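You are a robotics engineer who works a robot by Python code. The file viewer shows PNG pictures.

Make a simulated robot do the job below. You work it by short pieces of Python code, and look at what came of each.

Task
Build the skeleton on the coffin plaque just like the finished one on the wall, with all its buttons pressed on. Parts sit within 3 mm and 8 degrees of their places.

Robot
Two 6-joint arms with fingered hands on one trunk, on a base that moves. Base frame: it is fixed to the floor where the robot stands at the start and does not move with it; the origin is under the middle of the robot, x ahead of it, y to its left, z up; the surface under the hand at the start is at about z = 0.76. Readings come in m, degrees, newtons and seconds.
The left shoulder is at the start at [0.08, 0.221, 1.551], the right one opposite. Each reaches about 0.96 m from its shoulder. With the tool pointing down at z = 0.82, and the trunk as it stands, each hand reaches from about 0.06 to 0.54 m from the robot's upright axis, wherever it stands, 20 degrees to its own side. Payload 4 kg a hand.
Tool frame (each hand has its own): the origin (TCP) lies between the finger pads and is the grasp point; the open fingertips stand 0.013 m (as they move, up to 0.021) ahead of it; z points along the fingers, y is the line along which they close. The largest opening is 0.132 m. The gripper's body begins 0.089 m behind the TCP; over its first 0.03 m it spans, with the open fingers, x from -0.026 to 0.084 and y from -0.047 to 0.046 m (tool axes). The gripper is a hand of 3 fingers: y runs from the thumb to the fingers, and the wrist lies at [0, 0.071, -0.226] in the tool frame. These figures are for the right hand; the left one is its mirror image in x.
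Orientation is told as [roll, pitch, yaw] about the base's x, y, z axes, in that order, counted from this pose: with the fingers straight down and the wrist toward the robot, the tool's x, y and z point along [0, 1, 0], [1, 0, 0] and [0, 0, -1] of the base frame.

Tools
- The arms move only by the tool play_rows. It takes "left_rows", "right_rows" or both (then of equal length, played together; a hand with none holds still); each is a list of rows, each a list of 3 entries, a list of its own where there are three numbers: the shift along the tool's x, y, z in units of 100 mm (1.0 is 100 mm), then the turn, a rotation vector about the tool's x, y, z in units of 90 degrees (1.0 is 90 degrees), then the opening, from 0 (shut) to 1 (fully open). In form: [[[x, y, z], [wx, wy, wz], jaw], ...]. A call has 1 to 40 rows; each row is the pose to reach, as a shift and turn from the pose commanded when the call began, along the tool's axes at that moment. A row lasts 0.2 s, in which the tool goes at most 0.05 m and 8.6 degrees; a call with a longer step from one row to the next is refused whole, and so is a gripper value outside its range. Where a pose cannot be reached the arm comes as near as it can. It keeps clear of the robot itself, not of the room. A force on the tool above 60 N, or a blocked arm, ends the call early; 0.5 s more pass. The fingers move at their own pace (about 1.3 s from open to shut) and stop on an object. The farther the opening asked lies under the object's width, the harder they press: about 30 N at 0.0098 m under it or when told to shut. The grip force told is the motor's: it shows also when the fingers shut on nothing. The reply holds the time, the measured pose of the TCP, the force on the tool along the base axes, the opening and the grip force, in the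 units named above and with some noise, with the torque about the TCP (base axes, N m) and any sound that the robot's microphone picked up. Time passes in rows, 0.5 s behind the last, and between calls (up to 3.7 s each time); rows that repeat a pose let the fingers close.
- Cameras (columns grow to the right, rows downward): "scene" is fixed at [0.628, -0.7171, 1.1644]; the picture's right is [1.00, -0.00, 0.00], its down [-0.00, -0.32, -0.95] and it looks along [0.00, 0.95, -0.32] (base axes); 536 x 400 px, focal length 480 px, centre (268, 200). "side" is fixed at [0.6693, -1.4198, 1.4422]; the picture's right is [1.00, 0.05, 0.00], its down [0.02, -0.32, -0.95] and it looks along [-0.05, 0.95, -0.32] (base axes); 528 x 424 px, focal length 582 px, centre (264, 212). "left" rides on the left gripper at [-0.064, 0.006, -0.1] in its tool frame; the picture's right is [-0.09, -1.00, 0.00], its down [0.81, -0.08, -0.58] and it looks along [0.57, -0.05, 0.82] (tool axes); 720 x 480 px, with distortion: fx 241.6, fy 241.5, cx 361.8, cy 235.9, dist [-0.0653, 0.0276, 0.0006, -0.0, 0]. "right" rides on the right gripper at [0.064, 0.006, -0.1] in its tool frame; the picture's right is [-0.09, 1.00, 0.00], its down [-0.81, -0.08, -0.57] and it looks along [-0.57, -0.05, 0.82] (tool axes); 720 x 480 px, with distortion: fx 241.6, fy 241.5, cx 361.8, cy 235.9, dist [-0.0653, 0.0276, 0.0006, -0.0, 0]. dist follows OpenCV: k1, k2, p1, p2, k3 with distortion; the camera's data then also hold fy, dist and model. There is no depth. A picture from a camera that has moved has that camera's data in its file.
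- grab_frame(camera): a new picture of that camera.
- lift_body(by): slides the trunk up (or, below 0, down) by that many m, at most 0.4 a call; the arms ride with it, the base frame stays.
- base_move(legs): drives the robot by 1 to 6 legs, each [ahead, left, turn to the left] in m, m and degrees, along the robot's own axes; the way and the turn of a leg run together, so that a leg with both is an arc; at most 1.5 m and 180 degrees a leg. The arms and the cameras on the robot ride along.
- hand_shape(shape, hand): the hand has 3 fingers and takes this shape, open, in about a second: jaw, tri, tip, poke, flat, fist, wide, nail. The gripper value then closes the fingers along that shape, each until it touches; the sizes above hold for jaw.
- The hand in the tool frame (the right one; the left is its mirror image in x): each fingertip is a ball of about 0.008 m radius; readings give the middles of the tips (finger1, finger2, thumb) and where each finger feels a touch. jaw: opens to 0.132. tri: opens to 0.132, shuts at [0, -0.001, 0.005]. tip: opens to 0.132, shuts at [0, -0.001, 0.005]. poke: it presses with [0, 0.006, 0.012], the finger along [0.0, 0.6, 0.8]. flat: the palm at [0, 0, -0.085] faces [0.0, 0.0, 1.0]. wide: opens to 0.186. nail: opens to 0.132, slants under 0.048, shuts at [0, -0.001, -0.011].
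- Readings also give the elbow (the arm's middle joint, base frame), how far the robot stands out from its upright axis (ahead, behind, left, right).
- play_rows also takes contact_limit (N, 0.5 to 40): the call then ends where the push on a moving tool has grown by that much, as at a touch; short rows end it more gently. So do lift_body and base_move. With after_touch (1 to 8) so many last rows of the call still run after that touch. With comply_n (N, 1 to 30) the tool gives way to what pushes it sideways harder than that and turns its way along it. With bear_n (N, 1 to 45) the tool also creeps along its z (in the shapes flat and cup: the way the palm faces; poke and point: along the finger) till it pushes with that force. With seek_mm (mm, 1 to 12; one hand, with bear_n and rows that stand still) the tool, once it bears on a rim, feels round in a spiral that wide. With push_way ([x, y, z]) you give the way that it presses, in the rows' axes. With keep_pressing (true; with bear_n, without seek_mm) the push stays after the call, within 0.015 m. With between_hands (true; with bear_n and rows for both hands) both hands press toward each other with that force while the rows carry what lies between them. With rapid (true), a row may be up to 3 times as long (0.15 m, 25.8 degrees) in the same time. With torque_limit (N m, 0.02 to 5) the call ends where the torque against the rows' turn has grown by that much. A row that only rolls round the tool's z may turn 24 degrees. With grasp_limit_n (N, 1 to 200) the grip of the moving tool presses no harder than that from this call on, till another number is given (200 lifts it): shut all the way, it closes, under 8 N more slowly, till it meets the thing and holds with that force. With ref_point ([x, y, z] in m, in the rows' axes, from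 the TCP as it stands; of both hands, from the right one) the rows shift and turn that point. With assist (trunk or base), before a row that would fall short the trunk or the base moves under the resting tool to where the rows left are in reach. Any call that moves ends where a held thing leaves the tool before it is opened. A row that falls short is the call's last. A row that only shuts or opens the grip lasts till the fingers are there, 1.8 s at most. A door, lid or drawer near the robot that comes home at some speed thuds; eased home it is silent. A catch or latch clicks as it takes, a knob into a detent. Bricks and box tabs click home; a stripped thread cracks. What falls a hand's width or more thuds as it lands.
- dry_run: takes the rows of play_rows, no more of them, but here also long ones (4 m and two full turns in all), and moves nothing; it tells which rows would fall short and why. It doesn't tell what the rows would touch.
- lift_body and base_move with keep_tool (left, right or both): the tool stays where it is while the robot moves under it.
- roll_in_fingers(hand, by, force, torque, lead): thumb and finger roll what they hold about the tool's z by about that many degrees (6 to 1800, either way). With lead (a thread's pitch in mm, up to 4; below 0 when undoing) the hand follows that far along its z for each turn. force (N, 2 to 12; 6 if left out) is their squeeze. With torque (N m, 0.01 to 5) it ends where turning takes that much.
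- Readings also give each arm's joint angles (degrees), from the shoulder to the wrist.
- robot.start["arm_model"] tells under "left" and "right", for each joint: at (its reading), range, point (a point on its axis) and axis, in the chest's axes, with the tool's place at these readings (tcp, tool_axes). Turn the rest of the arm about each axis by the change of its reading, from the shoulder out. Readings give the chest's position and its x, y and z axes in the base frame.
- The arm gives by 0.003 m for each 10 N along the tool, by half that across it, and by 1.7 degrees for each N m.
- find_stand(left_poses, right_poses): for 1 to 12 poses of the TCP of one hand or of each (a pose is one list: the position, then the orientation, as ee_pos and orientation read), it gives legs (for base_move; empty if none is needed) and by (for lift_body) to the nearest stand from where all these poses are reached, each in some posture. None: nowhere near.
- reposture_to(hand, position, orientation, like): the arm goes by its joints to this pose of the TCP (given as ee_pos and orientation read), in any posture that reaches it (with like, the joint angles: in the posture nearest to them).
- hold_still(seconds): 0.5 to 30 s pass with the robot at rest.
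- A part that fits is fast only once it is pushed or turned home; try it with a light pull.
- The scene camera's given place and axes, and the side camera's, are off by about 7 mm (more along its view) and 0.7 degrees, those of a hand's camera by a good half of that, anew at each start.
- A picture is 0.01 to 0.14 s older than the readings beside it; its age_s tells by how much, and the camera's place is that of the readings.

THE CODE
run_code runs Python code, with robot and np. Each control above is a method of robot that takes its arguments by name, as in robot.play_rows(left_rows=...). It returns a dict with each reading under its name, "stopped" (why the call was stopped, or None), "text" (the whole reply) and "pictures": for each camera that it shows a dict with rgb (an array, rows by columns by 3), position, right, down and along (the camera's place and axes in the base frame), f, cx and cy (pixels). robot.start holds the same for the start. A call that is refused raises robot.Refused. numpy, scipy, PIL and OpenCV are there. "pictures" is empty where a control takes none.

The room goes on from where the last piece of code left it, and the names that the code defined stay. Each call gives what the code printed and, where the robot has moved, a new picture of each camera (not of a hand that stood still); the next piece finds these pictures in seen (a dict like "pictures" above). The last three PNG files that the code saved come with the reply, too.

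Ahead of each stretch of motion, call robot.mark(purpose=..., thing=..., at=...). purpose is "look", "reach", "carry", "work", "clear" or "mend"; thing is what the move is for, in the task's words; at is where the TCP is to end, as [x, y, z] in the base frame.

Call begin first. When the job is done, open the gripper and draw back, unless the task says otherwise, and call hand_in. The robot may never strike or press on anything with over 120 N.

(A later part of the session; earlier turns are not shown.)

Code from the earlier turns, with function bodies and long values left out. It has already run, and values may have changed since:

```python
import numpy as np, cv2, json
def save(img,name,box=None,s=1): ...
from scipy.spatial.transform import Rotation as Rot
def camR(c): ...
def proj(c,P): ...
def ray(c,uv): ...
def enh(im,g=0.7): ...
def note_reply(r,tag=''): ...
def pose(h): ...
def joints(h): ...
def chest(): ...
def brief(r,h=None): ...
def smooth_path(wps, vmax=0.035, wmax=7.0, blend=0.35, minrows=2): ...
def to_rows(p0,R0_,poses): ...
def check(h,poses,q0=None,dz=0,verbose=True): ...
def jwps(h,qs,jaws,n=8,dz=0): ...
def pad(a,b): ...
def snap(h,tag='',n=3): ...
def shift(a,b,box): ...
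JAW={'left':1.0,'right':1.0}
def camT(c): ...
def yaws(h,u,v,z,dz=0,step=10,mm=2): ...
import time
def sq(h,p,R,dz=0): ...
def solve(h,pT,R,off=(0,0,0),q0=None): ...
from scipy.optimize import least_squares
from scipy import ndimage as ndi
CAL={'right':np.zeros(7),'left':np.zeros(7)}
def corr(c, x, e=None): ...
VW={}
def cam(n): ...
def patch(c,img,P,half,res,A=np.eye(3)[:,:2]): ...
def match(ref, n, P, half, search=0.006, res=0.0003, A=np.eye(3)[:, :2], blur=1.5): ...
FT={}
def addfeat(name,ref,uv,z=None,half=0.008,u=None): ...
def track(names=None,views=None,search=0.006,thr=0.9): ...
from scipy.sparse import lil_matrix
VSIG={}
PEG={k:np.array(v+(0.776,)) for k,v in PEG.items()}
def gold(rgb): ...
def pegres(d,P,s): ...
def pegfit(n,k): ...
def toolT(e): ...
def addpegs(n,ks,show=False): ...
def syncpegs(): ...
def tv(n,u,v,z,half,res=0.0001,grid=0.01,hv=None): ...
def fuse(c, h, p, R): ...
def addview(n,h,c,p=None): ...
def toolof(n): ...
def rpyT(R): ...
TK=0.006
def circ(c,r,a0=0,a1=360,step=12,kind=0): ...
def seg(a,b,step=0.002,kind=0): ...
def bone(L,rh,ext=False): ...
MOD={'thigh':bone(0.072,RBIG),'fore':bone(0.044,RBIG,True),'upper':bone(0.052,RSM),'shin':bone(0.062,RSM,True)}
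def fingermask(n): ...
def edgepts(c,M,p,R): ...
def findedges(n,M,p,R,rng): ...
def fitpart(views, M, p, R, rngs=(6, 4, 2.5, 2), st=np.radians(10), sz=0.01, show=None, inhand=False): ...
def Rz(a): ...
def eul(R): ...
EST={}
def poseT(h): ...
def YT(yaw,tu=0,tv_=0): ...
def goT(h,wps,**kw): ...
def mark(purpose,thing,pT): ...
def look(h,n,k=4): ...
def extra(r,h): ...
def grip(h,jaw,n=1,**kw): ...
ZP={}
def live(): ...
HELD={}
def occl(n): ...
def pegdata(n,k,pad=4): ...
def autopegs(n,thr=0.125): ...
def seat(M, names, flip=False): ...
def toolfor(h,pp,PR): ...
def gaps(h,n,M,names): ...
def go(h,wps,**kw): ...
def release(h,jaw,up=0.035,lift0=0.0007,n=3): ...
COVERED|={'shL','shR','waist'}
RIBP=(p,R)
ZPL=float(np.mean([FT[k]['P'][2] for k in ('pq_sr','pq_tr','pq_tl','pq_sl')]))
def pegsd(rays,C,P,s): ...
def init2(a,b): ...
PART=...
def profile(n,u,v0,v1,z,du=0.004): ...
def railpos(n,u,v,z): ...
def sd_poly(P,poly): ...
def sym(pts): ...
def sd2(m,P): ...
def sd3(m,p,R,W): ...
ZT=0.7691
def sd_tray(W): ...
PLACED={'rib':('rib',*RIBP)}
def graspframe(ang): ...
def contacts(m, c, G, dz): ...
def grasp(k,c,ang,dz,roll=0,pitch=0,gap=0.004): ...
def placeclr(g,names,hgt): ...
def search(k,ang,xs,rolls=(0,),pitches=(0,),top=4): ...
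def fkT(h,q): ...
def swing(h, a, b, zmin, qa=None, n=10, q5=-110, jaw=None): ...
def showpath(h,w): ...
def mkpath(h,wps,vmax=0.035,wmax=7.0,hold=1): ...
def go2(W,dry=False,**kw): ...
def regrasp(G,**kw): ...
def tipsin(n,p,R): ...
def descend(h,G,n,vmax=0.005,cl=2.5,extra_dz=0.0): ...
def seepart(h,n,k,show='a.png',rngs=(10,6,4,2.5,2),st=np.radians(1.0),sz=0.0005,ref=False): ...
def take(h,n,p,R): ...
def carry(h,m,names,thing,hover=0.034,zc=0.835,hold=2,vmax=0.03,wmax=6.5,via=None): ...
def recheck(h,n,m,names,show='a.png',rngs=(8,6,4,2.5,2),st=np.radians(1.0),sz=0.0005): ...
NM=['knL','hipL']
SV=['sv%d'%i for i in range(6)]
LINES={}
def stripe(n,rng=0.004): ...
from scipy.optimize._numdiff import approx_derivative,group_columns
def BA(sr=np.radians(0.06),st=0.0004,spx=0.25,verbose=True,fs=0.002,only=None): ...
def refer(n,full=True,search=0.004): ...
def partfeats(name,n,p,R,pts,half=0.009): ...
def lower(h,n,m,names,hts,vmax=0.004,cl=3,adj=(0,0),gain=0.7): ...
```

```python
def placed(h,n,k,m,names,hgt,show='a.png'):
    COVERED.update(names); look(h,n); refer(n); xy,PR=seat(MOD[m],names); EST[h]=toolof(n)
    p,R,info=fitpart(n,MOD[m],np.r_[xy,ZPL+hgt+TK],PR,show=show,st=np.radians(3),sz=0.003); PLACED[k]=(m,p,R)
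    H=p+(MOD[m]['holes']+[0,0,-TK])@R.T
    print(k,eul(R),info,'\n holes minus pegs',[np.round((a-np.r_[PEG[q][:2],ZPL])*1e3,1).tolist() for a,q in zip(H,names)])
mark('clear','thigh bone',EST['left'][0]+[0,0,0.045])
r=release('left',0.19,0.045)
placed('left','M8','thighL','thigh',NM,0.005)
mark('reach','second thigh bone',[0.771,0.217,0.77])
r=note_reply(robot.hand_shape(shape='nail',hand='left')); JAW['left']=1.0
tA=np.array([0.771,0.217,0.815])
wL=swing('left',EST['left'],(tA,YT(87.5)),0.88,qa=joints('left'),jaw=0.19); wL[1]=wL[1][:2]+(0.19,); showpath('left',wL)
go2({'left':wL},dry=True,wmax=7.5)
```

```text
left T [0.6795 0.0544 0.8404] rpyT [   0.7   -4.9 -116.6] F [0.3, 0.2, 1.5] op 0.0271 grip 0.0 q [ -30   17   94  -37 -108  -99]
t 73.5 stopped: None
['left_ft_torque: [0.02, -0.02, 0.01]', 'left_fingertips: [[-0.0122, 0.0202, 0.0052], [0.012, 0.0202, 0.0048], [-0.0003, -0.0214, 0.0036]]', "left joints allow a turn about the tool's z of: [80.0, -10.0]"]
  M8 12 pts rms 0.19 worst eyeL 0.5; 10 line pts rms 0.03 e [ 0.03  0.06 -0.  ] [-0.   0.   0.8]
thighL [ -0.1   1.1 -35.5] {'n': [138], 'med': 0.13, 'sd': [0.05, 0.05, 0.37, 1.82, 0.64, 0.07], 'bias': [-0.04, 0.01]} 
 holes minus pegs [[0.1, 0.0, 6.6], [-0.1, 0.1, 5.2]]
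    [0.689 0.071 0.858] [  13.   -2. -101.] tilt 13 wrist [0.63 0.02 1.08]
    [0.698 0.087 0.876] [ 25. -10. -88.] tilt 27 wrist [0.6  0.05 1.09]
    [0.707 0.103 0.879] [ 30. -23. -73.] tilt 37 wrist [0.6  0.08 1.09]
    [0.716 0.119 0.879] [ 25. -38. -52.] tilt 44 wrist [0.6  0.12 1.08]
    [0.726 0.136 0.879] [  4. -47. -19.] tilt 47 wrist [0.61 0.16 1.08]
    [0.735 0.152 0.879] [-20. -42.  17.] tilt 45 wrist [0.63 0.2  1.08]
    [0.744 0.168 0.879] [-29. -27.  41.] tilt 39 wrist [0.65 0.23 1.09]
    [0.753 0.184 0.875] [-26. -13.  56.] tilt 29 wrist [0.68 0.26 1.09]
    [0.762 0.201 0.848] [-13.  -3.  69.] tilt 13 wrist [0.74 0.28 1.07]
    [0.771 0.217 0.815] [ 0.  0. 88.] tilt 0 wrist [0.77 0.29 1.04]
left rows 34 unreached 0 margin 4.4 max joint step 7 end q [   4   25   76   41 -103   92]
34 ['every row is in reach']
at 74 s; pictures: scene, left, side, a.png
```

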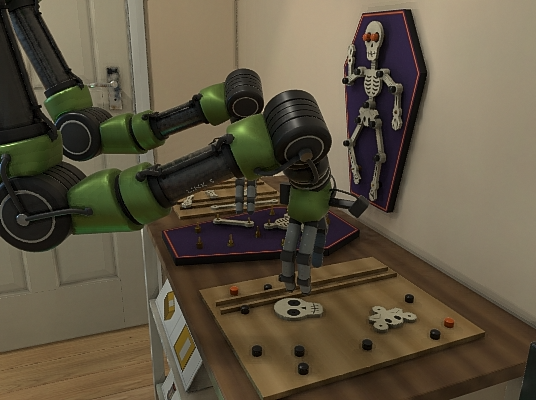

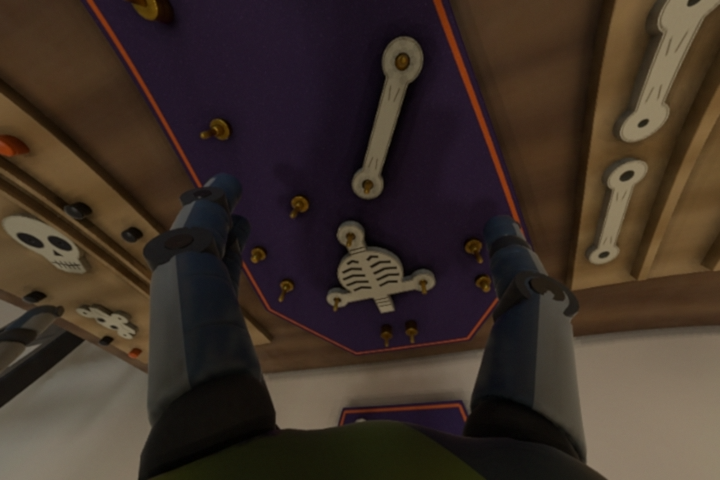

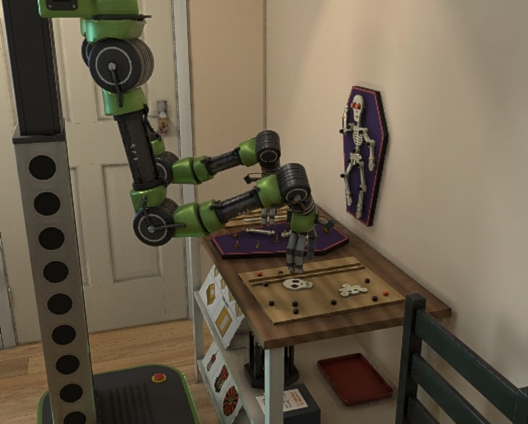

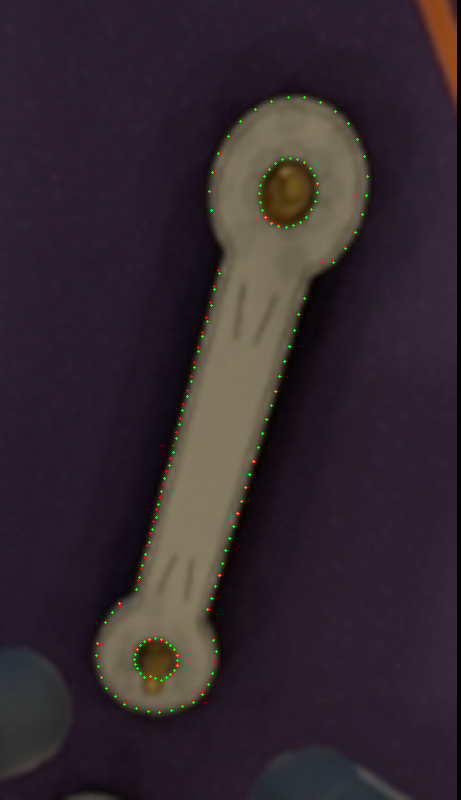

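```python
PLACED['thighL']=('thigh',np.r_[PLACED['thighL'][1][:2],ZPL+0.011],Rz(eul(PLACED['thighL'][2])[2]))
wL[-1]=(np.array([0.771,0.217,0.803]),YT(87.5),0.175); wL[1]=wL[1][:2]+(0.175,)
r=go2({'left':wL},wmax=7.5,hold=2); extra(r,'left')
look('left','M9'); refer('M9')
m,p,R=PART['thighA']
p,R,info=fitpart(['M9'],MOD[m],np.r_[p[:2],0.775],Rz(eul(R)[2]),rngs=(10,6,4,2.5,2),st=np.radians(0.3),sz=0.0003,show='a.png'); print(np.round(p,4),eul(R),info,tipsin('M9',p,R))
c=cam('M9'); im=cv2.resize(enh(c['rgb'],0.6),None,fx=6,fy=6,interpolation=cv2.INTER_CUBIC); tp,tR_=toolof('M9')
for t in VW['M9']['tips']:
    Pw=tp+tR_@t; u=proj(c,Pw); cv2.circle(im,tuple(np.round(u*6+2.5).astype(int)),int(6*241*0.008/np.linalg.norm(Pw-c['position'])),(255,0,0),1)
save(im,'b.png',(1400,900,3000,1900))
```

```text
left rows 35 unreached 0 margin 4.4 max joint step 7 end q [   4   25   74   41 -101   91]
left T [0.7707 0.2168 0.8024] rpyT [ 0.1  0.3 87.7] F [-0.7, -1.1, 1.1] op 0.0234 grip 0.0 q [   4   24   76   41 -102   92]
t 81.5 stopped: None
['left_mean force: [-0.61, 0.36, 0.11]', 'left_ft_torque: [0.01, 0.02, 0.01]', 'left_fingertips: [[-0.0118, 0.0207, -0.0107], [0.0122, 0.0189, -0.0113], [0.0003, -0.0211, -0.0125]]', "left joints allow a turn about the tool's z of: [20.0, -80.0]"]
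  M9 8 pts rms 0.11 worst wrL 0.2; 10 line pts rms 0.05 e [-0.02  0.05 -0.08] [ 0.2 -0.2  0.2]
[0.7707 0.2171 0.775 ] [-0.1 -0.1 -2.5] {'n': [132], 'med': 0.12, 'sd': [0.09, 0.03, 0.24, 0.32, 0.22, 0.07], 'bias': [0.17, -0.26]} [[ 11.17531191  20.5022145   37.28023408]
 [-12.82160847  18.67633443  37.94850096]
 [ -0.87289076 -21.30677904  39.20320292]]
at 82 s; pictures: scene, left, side, a.png, b.png
```

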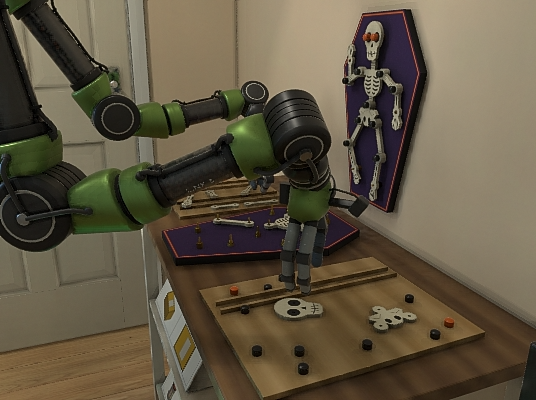

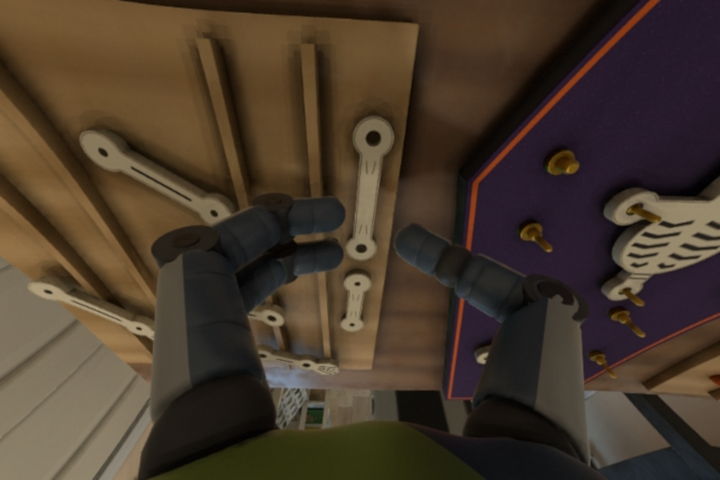

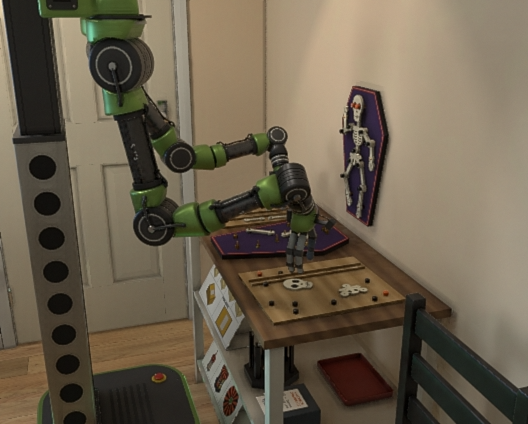

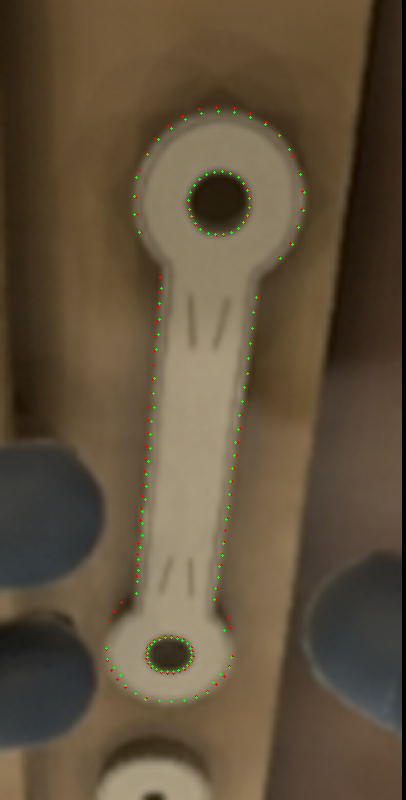

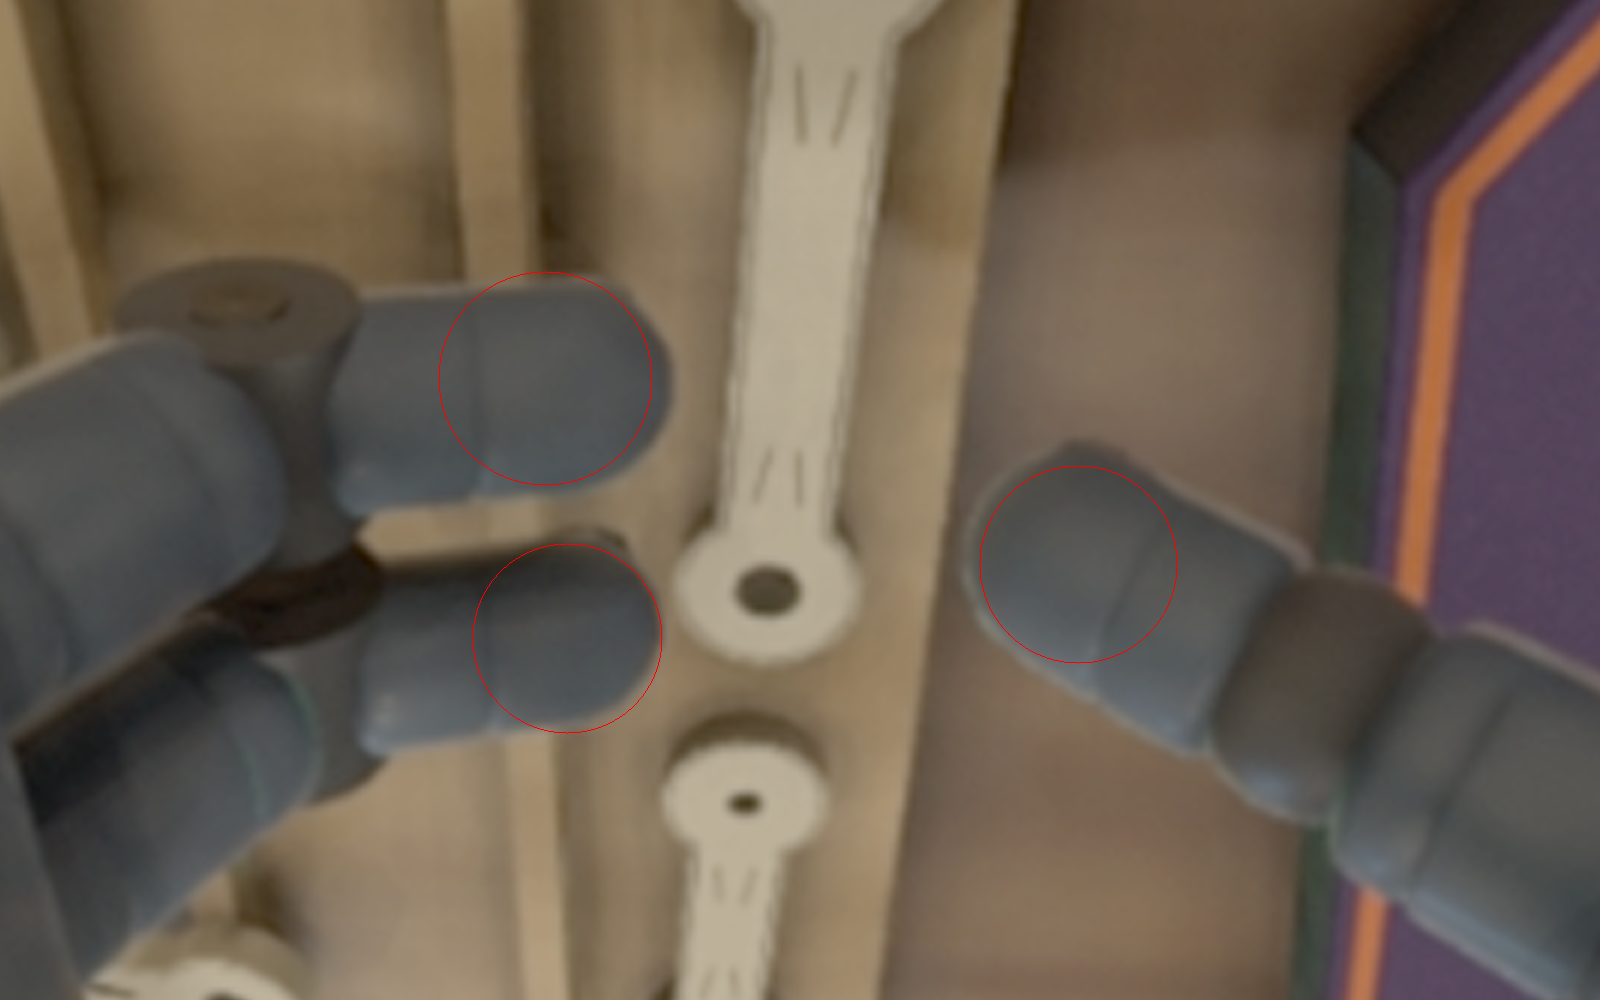

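```python
def intool(n,uv,x):
    c=cam(n); tp,tR_=toolof(n); o=tR_.T@(c['position']-tp); d=tR_.T@ray(c,uv)[0]; return np.round((o+d*(x-o[0])/d[0])*1e3,1)
f=lambda a:((a[0]+1400-2.5)/6,(a[1]+900-2.5)/6)
print('f1 joint',intool('M9',f((238,305)),-0.0118-0.0085),'f2 joint',intool('M9',f((283,598)),0.0122-0.0085))
print('f1 mid joint',intool('M9',(183,240),-0.0118-0.0095))
print('f2 nail',intool('M9',f((615,535)),0.0122-0.0045),intool('M9',f((570,528)),0.0122-0.0045),'thumb nail',intool('M9',f((1075,440)),-0.0045),intool('M9',f((1120,450)),-0.0045))
PART['thighA']=(m,p,R)
for u in (0.74,0.77,0.80):
    vs,I=profile('M9',u,0.198,0.21,ZT); g=ndi.gaussian_filter1d(I,2,order=1); print('tray edge',u,vs[g.argmax()],railpos('M9',u+0.02,0.247,0.777))
```

```text
f1 joint [-20.3  39.6 -18.9] f2 joint [  3.7  39.1 -19.1]
f1 mid joint [-21.3  56.4 -48.7]
f2 nail [ 7.7 15.8 -2.6] [ 7.7 19.7 -2.1] thumb nail [ -4.5 -21.8  -1.6] [ -4.5 -25.4  -2.6]
tray edge 0.74 0.19880000000000003 (np.float64(0.2428), np.float64(0.2486))
tray edge 0.77 0.19880000000000003 (np.float64(0.2436), np.float64(0.2494))
tray edge 0.8 0.19860000000000003 (np.float64(0.2434), np.float64(0.2494))
at 82 s; pictures: none, as the robot has not moved
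```

```python
EST['left']=toolof('M9'); mark('mend','second thigh bone',[0.771,0.217,0.814])
r=goT('left',[(np.array([0.771,0.217,0.814]),YT(87.5),None)],vmax=0.012)
r=note_reply(robot.hand_shape(shape='jaw',hand='left')); JAW['left']=1.0
G=grasp('thighA',(0,0),90,0.0055,gap=0.0035); print(G['clr'],G['open'],G['tcp'],G['y'])
mark('reach','second thigh bone',G['tcp'])
r=goT('left',[(np.r_[G['tcp'][:2],0.811],G['R'],0.135)]+[(np.r_[G['tcp'][:2],0.803],G['R'],None)],vmax=0.003,hold=3); extra(r,'left')
p,R=seepart('left','M10','thighA',st=np.radians(0.3),sz=0.0003,ref=True)
```

```text
left rows 3 unreached 0 margin 12.3 max joint step 1 end q [   4   25   76   41 -103   92]
left T [0.7711 0.217  0.8138] rpyT [ 0.   0.2 87.6] F [0.4, -1.3, 0.1] op 0.0234 grip 0.0 q [   4   24   77   41 -103   93]
t 82.5 stopped: None
[0.00053575 0.00058114 0.00059858] 0.01699999999999644 [0.77069852 0.21710145 0.78248088] [ 0.013  0.013 -0.013]
left rows 9 unreached 0 margin 12.4 max joint step 1 end q [   4   25   75   41 -101   91]
left T [0.7714 0.2168 0.8023] rpyT [ 0.   0.2 87.6] F [0.1, -0.2, 0.1] op 0.0199 grip 0.0 q [   4   24   76   41 -102   92]
t 86.1 stopped: None
['left_mean force: [-0.2, -0.16, -0.18]', 'left_ft_torque: [-0.02, 0.02, 0.0]', 'left_fingertips: [[-0.0119, 0.0172, 0.0048], [0.0118, 0.0174, 0.0046], [0.0003, -0.0172, 0.003]]', "left joints allow a turn about the tool's z of: [20.0, -80.0]"]
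  M10 7 pts rms 0.12 worst hipR 0.2; 9 line pts rms 0.09 e [-0.02 -0.08 -0.06] [0.3 0.4 0.4]
thighA moved [ 0.   0.1 -0. ] [-0.1  0.   0. ] {'n': [131], 'med': 0.1, 'sd': [0.09, 0.03, 0.23, 0.34, 0.2, 0.06], 'bias': [0.15, -0.25]} 
 tips in part [[12.1, 17.4, 22.5], [-11.6, 17.7, 22.7], [-0.1, -16.9, 24.3]]
at 86 s; pictures: scene, left, side, a.png
```

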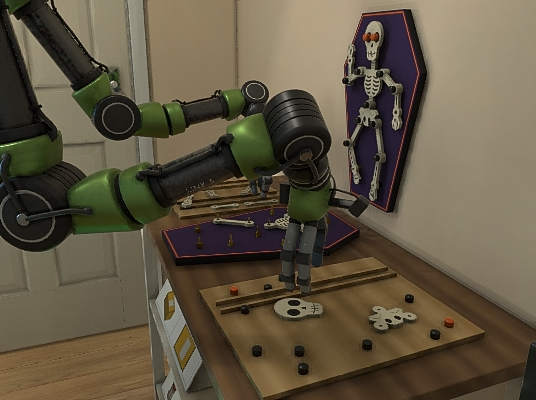

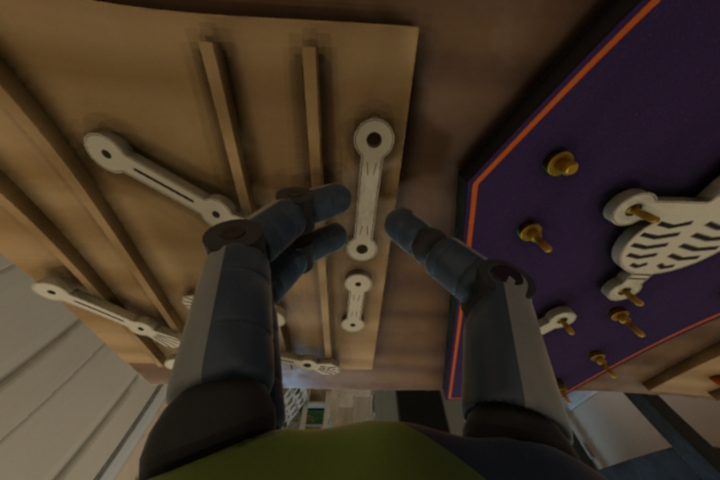

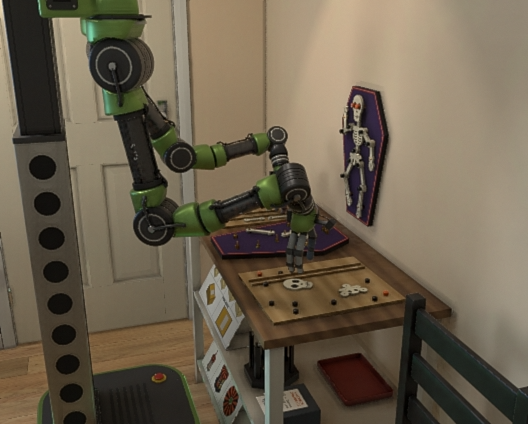

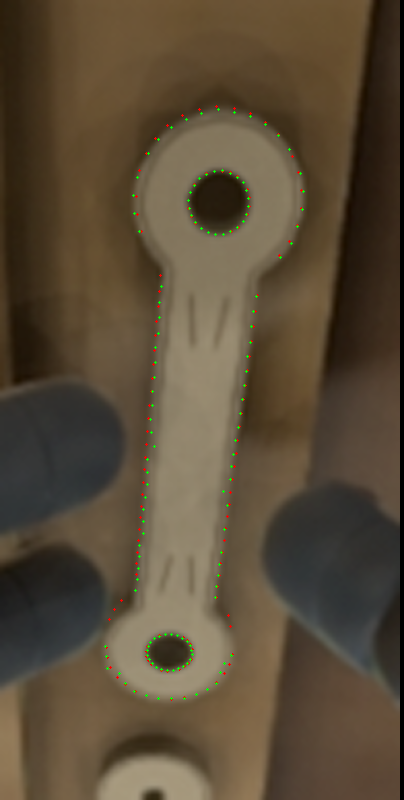

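```python
PART['thighA']=('thigh',p,R)
t=np.array([0.7707,0.2160,0.778]); Rg=YT(87.5,0,4)
r=goT('left',[(t+[0,0,0.013],Rg,None),(t,Rg,None)],vmax=0.003,wmax=2,contact_limit=3); extra(r,'left')
p,R=seepart('left','M11','thighA',st=np.radians(0.3),sz=0.0003)
```

```text
left rows 11 unreached 0 margin 13.7 max joint step 1 end q [  2  25  71  36 -98  90]
left T [0.7714 0.2155 0.7837] rpyT [ 0.  -4.3 87.5] F [0.1, 0.1, 0.0] op 0.018 grip 0.0 q [  2  24  74  36 -99  91]
t 88.8 stopped: stopped in row 11 (left hand): the force on the tool changed by as much as was asked; the commanded pose now lies on the row's line, as far along as the tool got
['left_ft_torque: [0.0, 0.04, 0.0]', 'left_fingertips: [[-0.0119, 0.0172, 0.0048], [0.0119, 0.0166, 0.0052], [-0.001, -0.0175, 0.0043]]', 'left_touch: [-, -, [0.0003, -0.0175, 0.013]]', "left joints allow a turn about the tool's z of: [30.0, -80.0]", "stopped in row 11 (left hand): the force on the tool changed by as much as was asked; the commanded pose now lies on the row's line, as far along as the tool got"]
thighA moved [-0.5  0.5  0.9] [-0.   0.   0.1] {'n': [132], 'med': 0.13, 'sd': [0.13, 0.03, 0.31, 0.29, 0.26, 0.06], 'bias': [0.08, -0.22]} 
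 tips in part [[11.9, 16.1, 4.4], [-11.9, 15.5, 4.0], [0.9, -18.6, 2.1]]
at 89 s; pictures: scene, left, side, a.png
```

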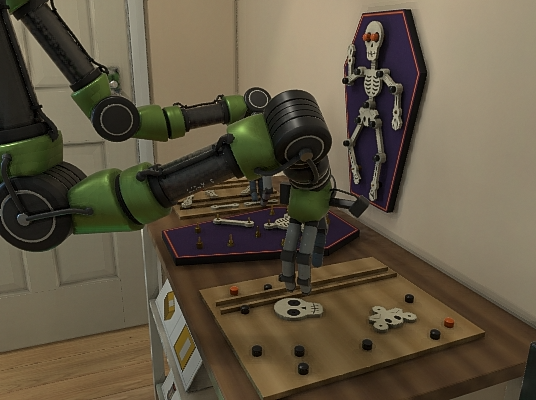

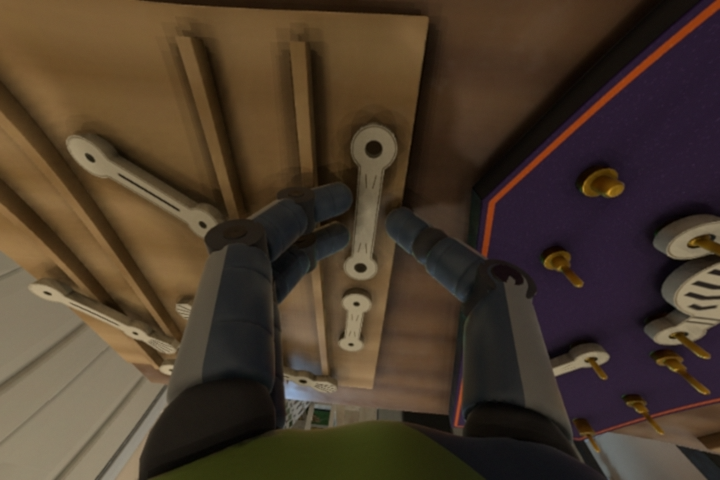

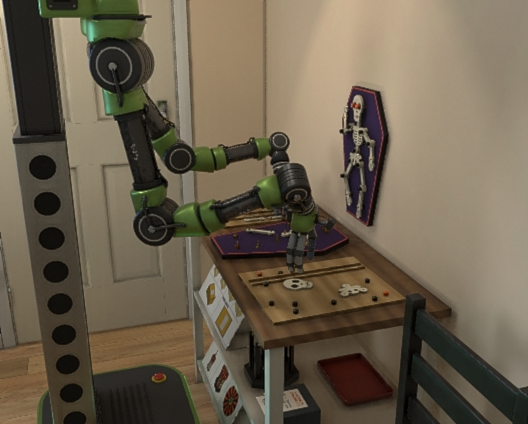

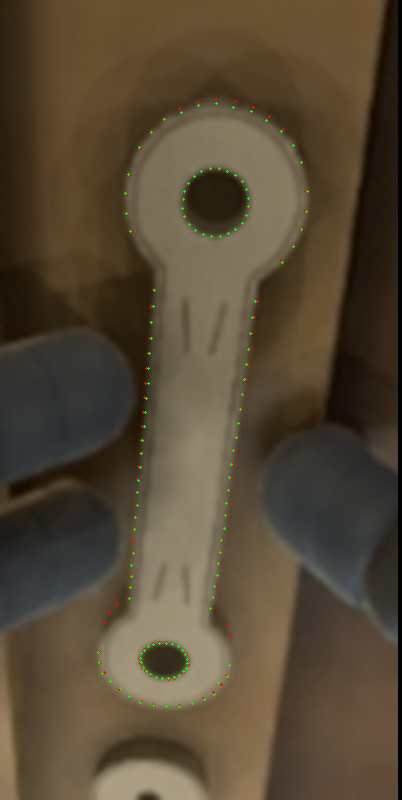

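```python
PART['thighA']=('thigh',p,R)
p0,R0_=EST['left']; R1_=YT(87.5,0,0.8); piv=p0+R0_@[0,-0.0175,0.013]; p1=piv-R1_@[0,-0.0175,0.013]-[0,0,0.0005]
rw=to_rows(p0,R0_,[(p0*0.5+p1*0.5,Rot.from_matrix([R0_,R1_]).mean().as_matrix(),JAW['left'])]+[(p1,R1_,JAW['left'])]*3+[(p1,R1_,0.0)]*4)
r=note_reply(robot.play_rows(left_rows=rw,bear_n=5,grasp_limit_n=10)); JAW['left']=0.0; brief(r,'left'); extra(r,'left')
p,R=seepart('left','M12','thighA',st=np.radians(3),sz=0.001)
```

```text
left T [0.7726 0.2156 0.7824] rpyT [-0.  -0.9 87.6] F [0.2, 0.0, 5.7] op 0.0092 grip 6.5 q [  3  25  72  40 -99  90]
t 91.2 stopped: None
['left_mean force: [-0.88, 0.34, 5.52]', 'left_ft_torque: [0.05, 0.02, 0.0]', 'left_fingertips: [[-0.0118, 0.0082, 0.0055], [0.0121, 0.0081, 0.0053], [0.0, -0.0169, 0.0043]]', 'left_touch: [[-0.011, 0.0044, 0.0119], [0.0114, 0.0039, 0.0121], [0.0037, -0.014, 0.011]]', "left joints allow a turn about the tool's z of: [30.0, -80.0]"]
thighA moved [ 0.9 -6.5  0.1] [-1.5 -0.8  0.3] {'n': [109], 'med': 0.12, 'sd': [0.21, 0.06, 0.5, 0.89, 0.42, 0.08], 'bias': [0.16, -0.28]} 
 tips in part [[12.7, 12.6, 1.4], [-11.1, 12.6, 1.9], [0.8, -12.5, 1.6]]
at 91 s; pictures: scene, left, side, a.png
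```

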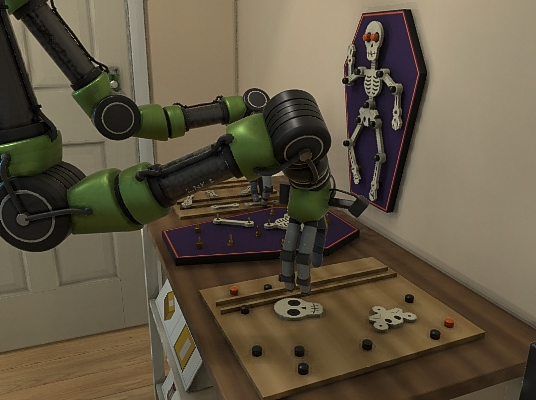

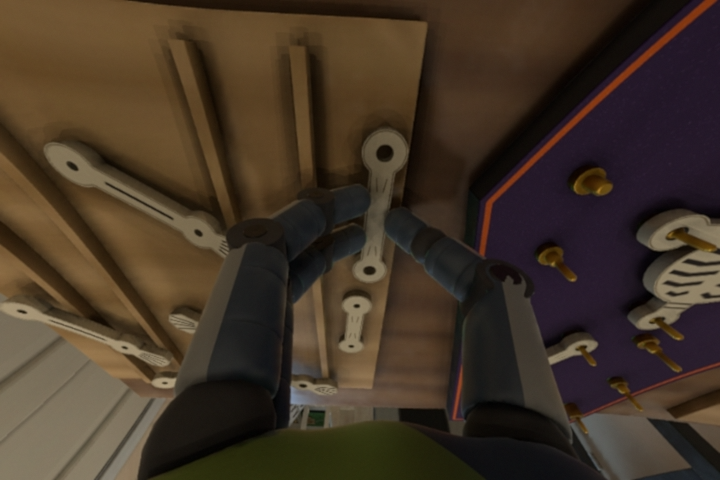

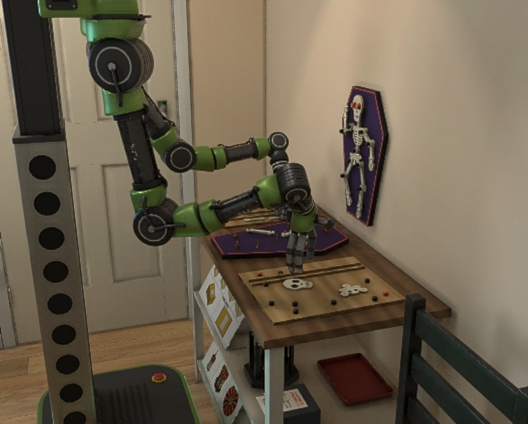

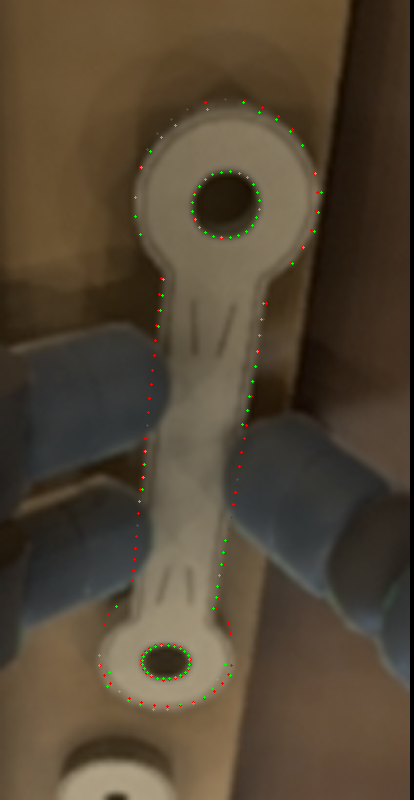

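```python
take('left','M12',p,R); PART['thighA']=('thigh',p,R)
def inhand(h,n,m,show='a.png',st=np.radians(3),sz=0.001,rngs=(8,6,4,2.5,2)):
    look(h,n); VW[n]['out']=True
    ph,Rh,info=fitpart(n,MOD[m],*HELD[h],inhand=True,show=show,rngs=rngs,st=st,sz=sz); print('in hand moved',np.round((ph-HELD[h][0])*1e3,1),eul(HELD[h][1].T@Rh),info); HELD[h]=(ph,Rh)
    print(' tips in part',np.round([Rh.T@(t-ph)*1e3 for t in VW[n]['tips']],1).tolist()); EST[h]=toolof(n)
p0,R0_=EST['left']; mark('carry','second thigh bone',[0.644,-0.016,0.79])
r=goT('left',[(p0+[0,0,0.012],R0_,None)],vmax=0.004,hold=2); extra(r,'left')
inhand('left','M13','thigh')
```

```text
left rows 8 unreached 0 margin 14.9 max joint step 1 end q [   3   25   73   40 -100   90]
left T [0.7719 0.2164 0.7898] rpyT [ 0.2 -0.7 87.4] F [-0.2, -0.4, -0.3] op 0.0002 grip 0.2 q [   3   24   73   40 -100   90]
t 92.8 stopped: stopped in row 6 (left hand): the held thing left the tool; the commanded pose is now the measured one
['left_ft_torque: [-0.01, 0.01, 0.0]', 'left_fingertips: [[-0.0117, 0.0037, 0.0053], [0.0119, 0.0039, 0.0056], [0.0, -0.0102, 0.0041]]', 'left_touch: [-, -, [0.0011, -0.011, 0.0142]]', "left joints allow a turn about the tool's z of: [30.0, -80.0]", 'stopped in row 6 (left hand): the held thing left the tool; the commanded pose is now the measured one']
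in hand moved [-0.4  0.   6.4] [ 0.1  0.4 -0.6] {'n': [98], 'med': 0.12, 'sd': [0.21, 0.07, 0.53, 0.99, 0.43, 0.07], 'bias': [0.14, -0.07]}
 tips in part [[12.2, 7.9, 7.8], [-11.4, 8.0, 7.8], [0.6, -6.1, 8.6]]
at 93 s; pictures: scene, left, side, a.png
```

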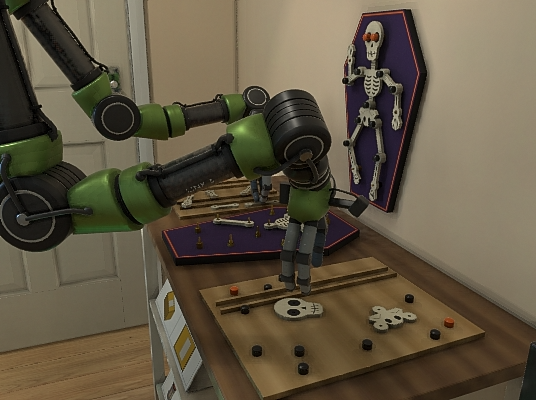

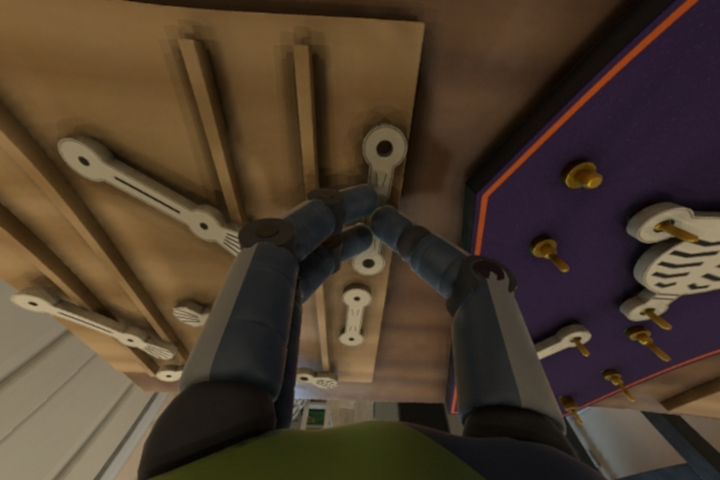

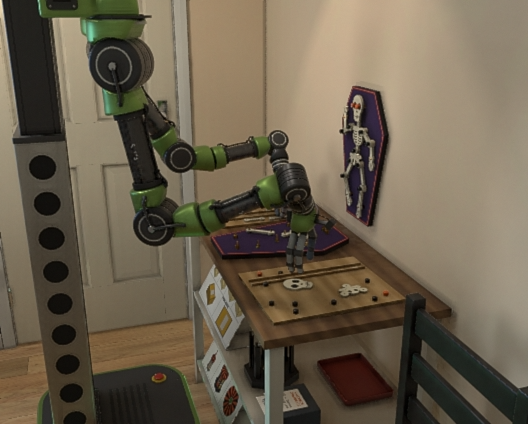

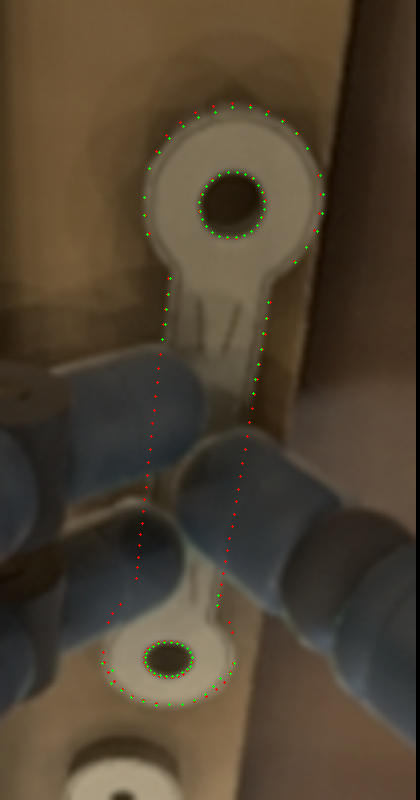

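```python
tp,tR_=toolof('M13'); p=tp+tR_@HELD['left'][0]; R=tR_@HELD['left'][1]; print(np.round(p,4),eul(R))
PART['thighA']=('thigh',np.r_[p[:2],0.7751],Rz(eul(R)[2]))
for n in ('M9','M10'):
  for u in (0.66,0.70,0.74,0.77,0.80):
    vs,I=profile(n,u,0.192,0.205,ZT); g=ndi.gaussian_filter1d(I,2,order=1); print(u,round(vs[g.argmax()],4),end='; ')
mark('mend','second thigh bone',[0.7715,0.203,0.78])
Rg=YT(89,0,10); t=np.array([0.7715,0.2032,0.7800])
r=goT('left',[(tp+[0,0,0.005],tR_,0.0),(t+[0,0.002,0.016],Rg,0.25)],vmax=0.006,wmax=3,hold=3); extra(r,'left')
p,R=seepart('left','M14','thighA',st=np.radians(0.3),sz=0.0003,ref=True); print(EST['left'][0])
```

```text
[0.7706 0.2124 0.7761] [-1.7 -0.4 -2.7]
0.66 0.199; 0.7 0.1988; 0.74 0.1988; 0.77 0.1988; 0.8 0.1986; 0.66 0.199; 0.7 0.1988; 0.74 0.199; 0.77 0.1988; 0.8 0.1986; left rows 9 unreached 0 margin 14.8 max joint step 3 end q [ -2  25  75  30 -99  96]
left T [0.7718 0.2037 0.7954] rpyT [ 0.1 -9.9 89. ] F [0.6, -0.3, -0.2] op 0.0331 grip 0.0 q [ -2  24  77  30 -99  96]
t 94.8 stopped: None
['left_mean force: [0.06, 0.07, -0.15]', 'left_ft_torque: [0.0, -0.03, -0.01]', 'left_fingertips: [[-0.0117, 0.0242, 0.005], [0.0115, 0.0241, 0.0055], [0.0002, -0.0254, 0.0036]]', "left joints allow a turn about the tool's z of: [30.0, -70.0]"]
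  M14 5 pts rms 0.18 worst pq_sl 0.3; 11 line pts rms 0.07 e [-0.03 -0.05 -0.06] [-0.5 -0.2 -0.1]
thighA moved [ 0.2 -2.8 -0. ] [ 2.7 -0.2  1.8] {'n': [131], 'med': 0.12, 'sd': [0.1, 0.05, 0.25, 0.89, 0.22, 0.07], 'bias': [0.16, -0.34]} 
 tips in part [[12.5, 21.0, 18.7], [-10.7, 21.1, 18.3], [0.5, -28.3, 13.7]]
[0.77138969 0.20499865 0.79546835]
at 95 s; pictures: scene, left, side, a.png
```

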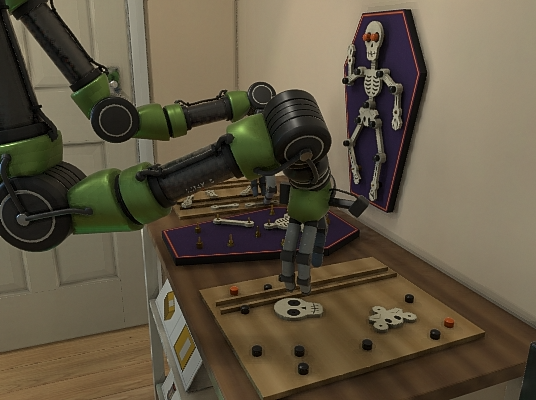

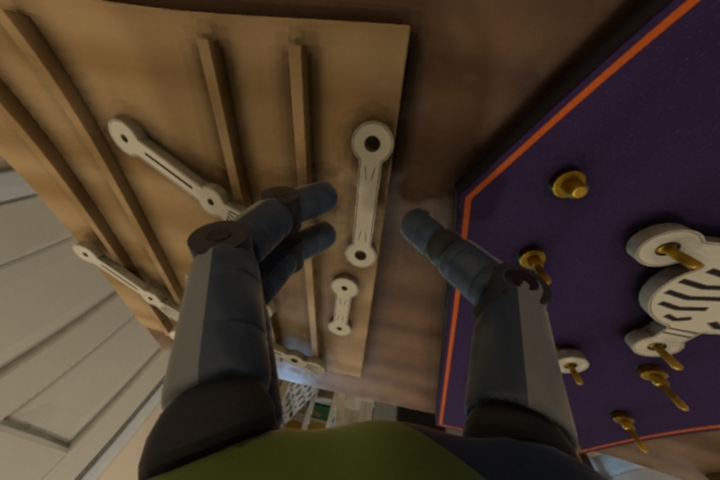

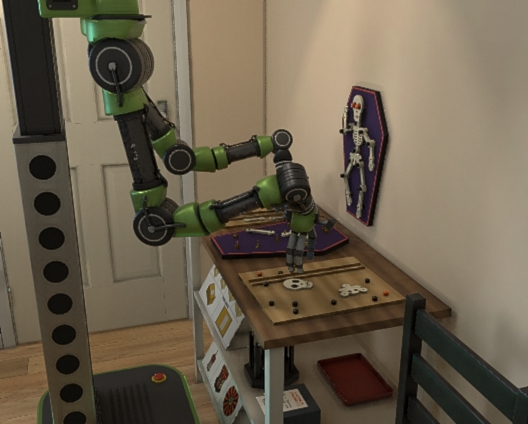

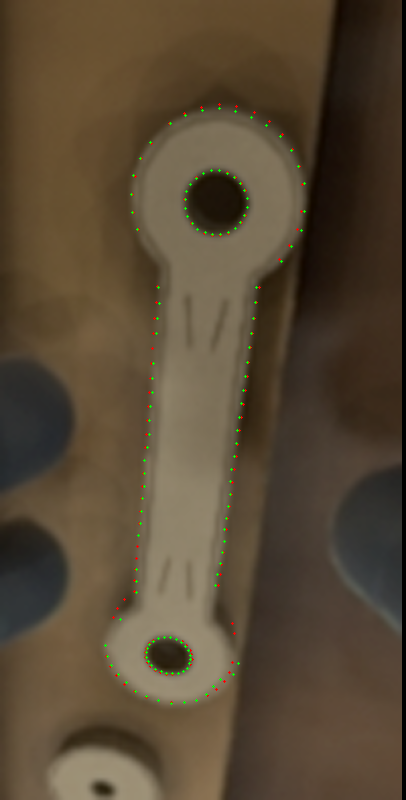

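```python
PART['thighA']=('thigh',np.r_[p[:2],0.7751],Rz(eul(R)[2]))
t=np.array([0.7710,0.2038,0.7802])
r=goT('left',[(t,Rg,None)],vmax=0.004,contact_limit=3,hold=1); extra(r,'left')
r=grip('left',0.0,5,grasp_limit_n=10)
p,R=seepart('left','M15','thighA',st=np.radians(4),sz=0.001,rngs=(16,12,8,4,2.5,2))
```

```text
left rows 7 unreached 0 margin 16.7 max joint step 1 end q [ -2  24  73  30 -96  94]
left T [0.7728 0.2029 0.7815] rpyT [ 0.1 -9.9 89. ] F [1.0, -1.8, 0.5] op 0.0331 grip 0.1 q [ -2  24  74  30 -96  95]
t 96.4 stopped: None
['left_ft_torque: [0.01, -0.04, -0.01]', 'left_fingertips: [[-0.0117, 0.0242, 0.005], [0.0115, 0.0241, 0.0055], [0.0002, -0.0254, 0.0036]]', "left joints allow a turn about the tool's z of: [40.0, -70.0]"]
left T [0.7732 0.2013 0.7814] rpyT [  0.1 -10.   89. ] F [0.0, 0.8, 2.6] op 0.0081 grip 9.5 q [ -2  24  74  30 -97  95]
t 98.4 stopped: None
['left_mean force: [-0.11, 0.6, 2.1]', 'left_ft_torque: [0.03, 0.01, 0.0]', 'left_fingertips: [[-0.0126, 0.0115, 0.0041], [0.0119, 0.0123, 0.0055], [-0.0001, -0.012, 0.0032]]', 'left_touch: [[-0.0107, 0.0061, 0.0081], [0.0123, 0.0074, 0.0079], [-0.0004, -0.0052, 0.0047]]', "left joints allow a turn about the tool's z of: [40.0, -70.0]"]
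thighA moved [ 1.2 -6.   0.7] [ 0.8 -0.9 -1.9] {'n': [107], 'med': 0.1, 'sd': [0.19, 0.06, 0.44, 0.76, 0.35, 0.06], 'bias': [0.23, -0.06]} 
 tips in part [[13.0, 11.2, 2.4], [-11.6, 11.4, 1.6], [1.2, -12.6, -0.3]]
at 98 s; pictures: scene, left, side, a.png
```

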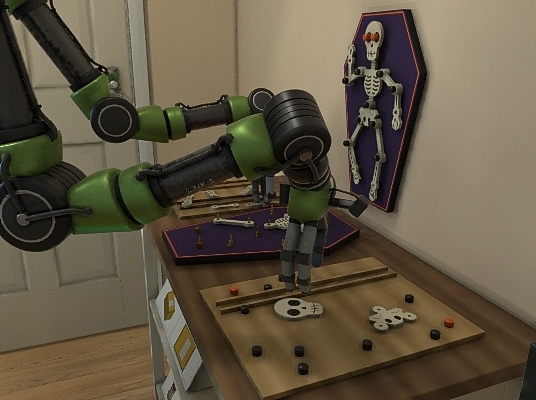

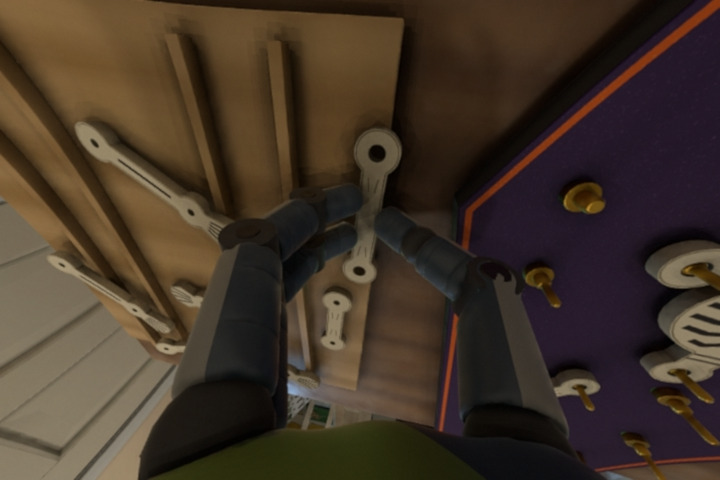

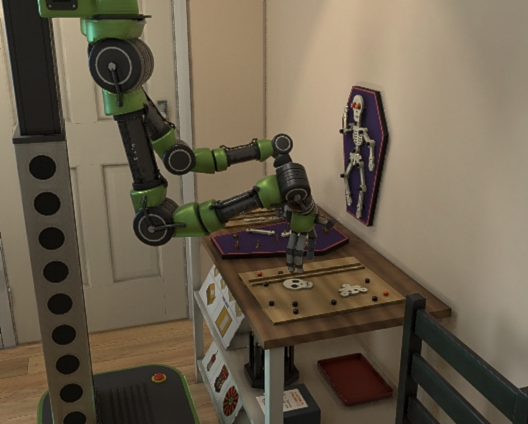

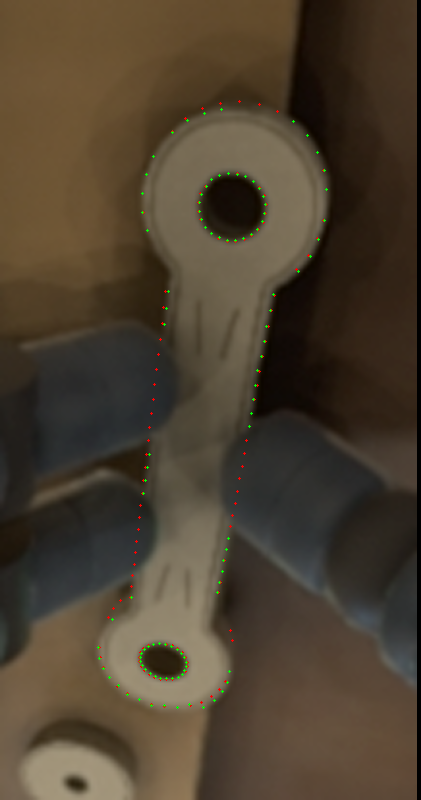

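```python
take('left','M15',p,R); PART['thighA']=('thigh',p,R)
p0,R0_=EST['left']; mark('carry','second thigh bone',[0.644,-0.016,0.79])
r=goT('left',[(p0+[0,0,0.010],R0_,None)],vmax=0.004,hold=2); extra(r,'left')
inhand('left','M16','thigh',st=np.radians(10),sz=0.002)
```

```text
left rows 7 unreached 0 margin 17.6 max joint step 2 end q [ -2  25  74  30 -97  95]
left T [0.7735 0.2022 0.7922] rpyT [ 0.1 -9.9 89. ] F [1.0, 0.2, -0.4] op 0.0057 grip 10.0 q [ -2  24  76  30 -98  96]
t 100.1 stopped: None
['left_mean force: [-0.22, 0.08, -0.01]', 'left_ft_torque: [-0.04, 0.0, 0.02]', 'left_fingertips: [[-0.0118, 0.0093, 0.0051], [0.0118, 0.0082, 0.005], [-0.0005, -0.0086, 0.0016]]', 'left_touch: [[-0.0115, 0.0056, 0.0133], [0.0128, 0.0065, 0.013], [0.0002, -0.0036, 0.0073]]', "left joints allow a turn about the tool's z of: [30.0, -70.0]"]
in hand moved [0.2 2.5 2.4] [-30.8   0.1   0.6] {'n': [100], 'med': 0.09, 'sd': [0.23, 0.05, 0.56, 0.91, 0.41, 0.18], 'bias': [0.28, 0.11]}
 tips in part [[12.6, 3.7, 5.8], [-11.0, 2.1, 5.2], [1.7, -12.6, -3.0]]
at 100 s; pictures: scene, left, side, a.png
```

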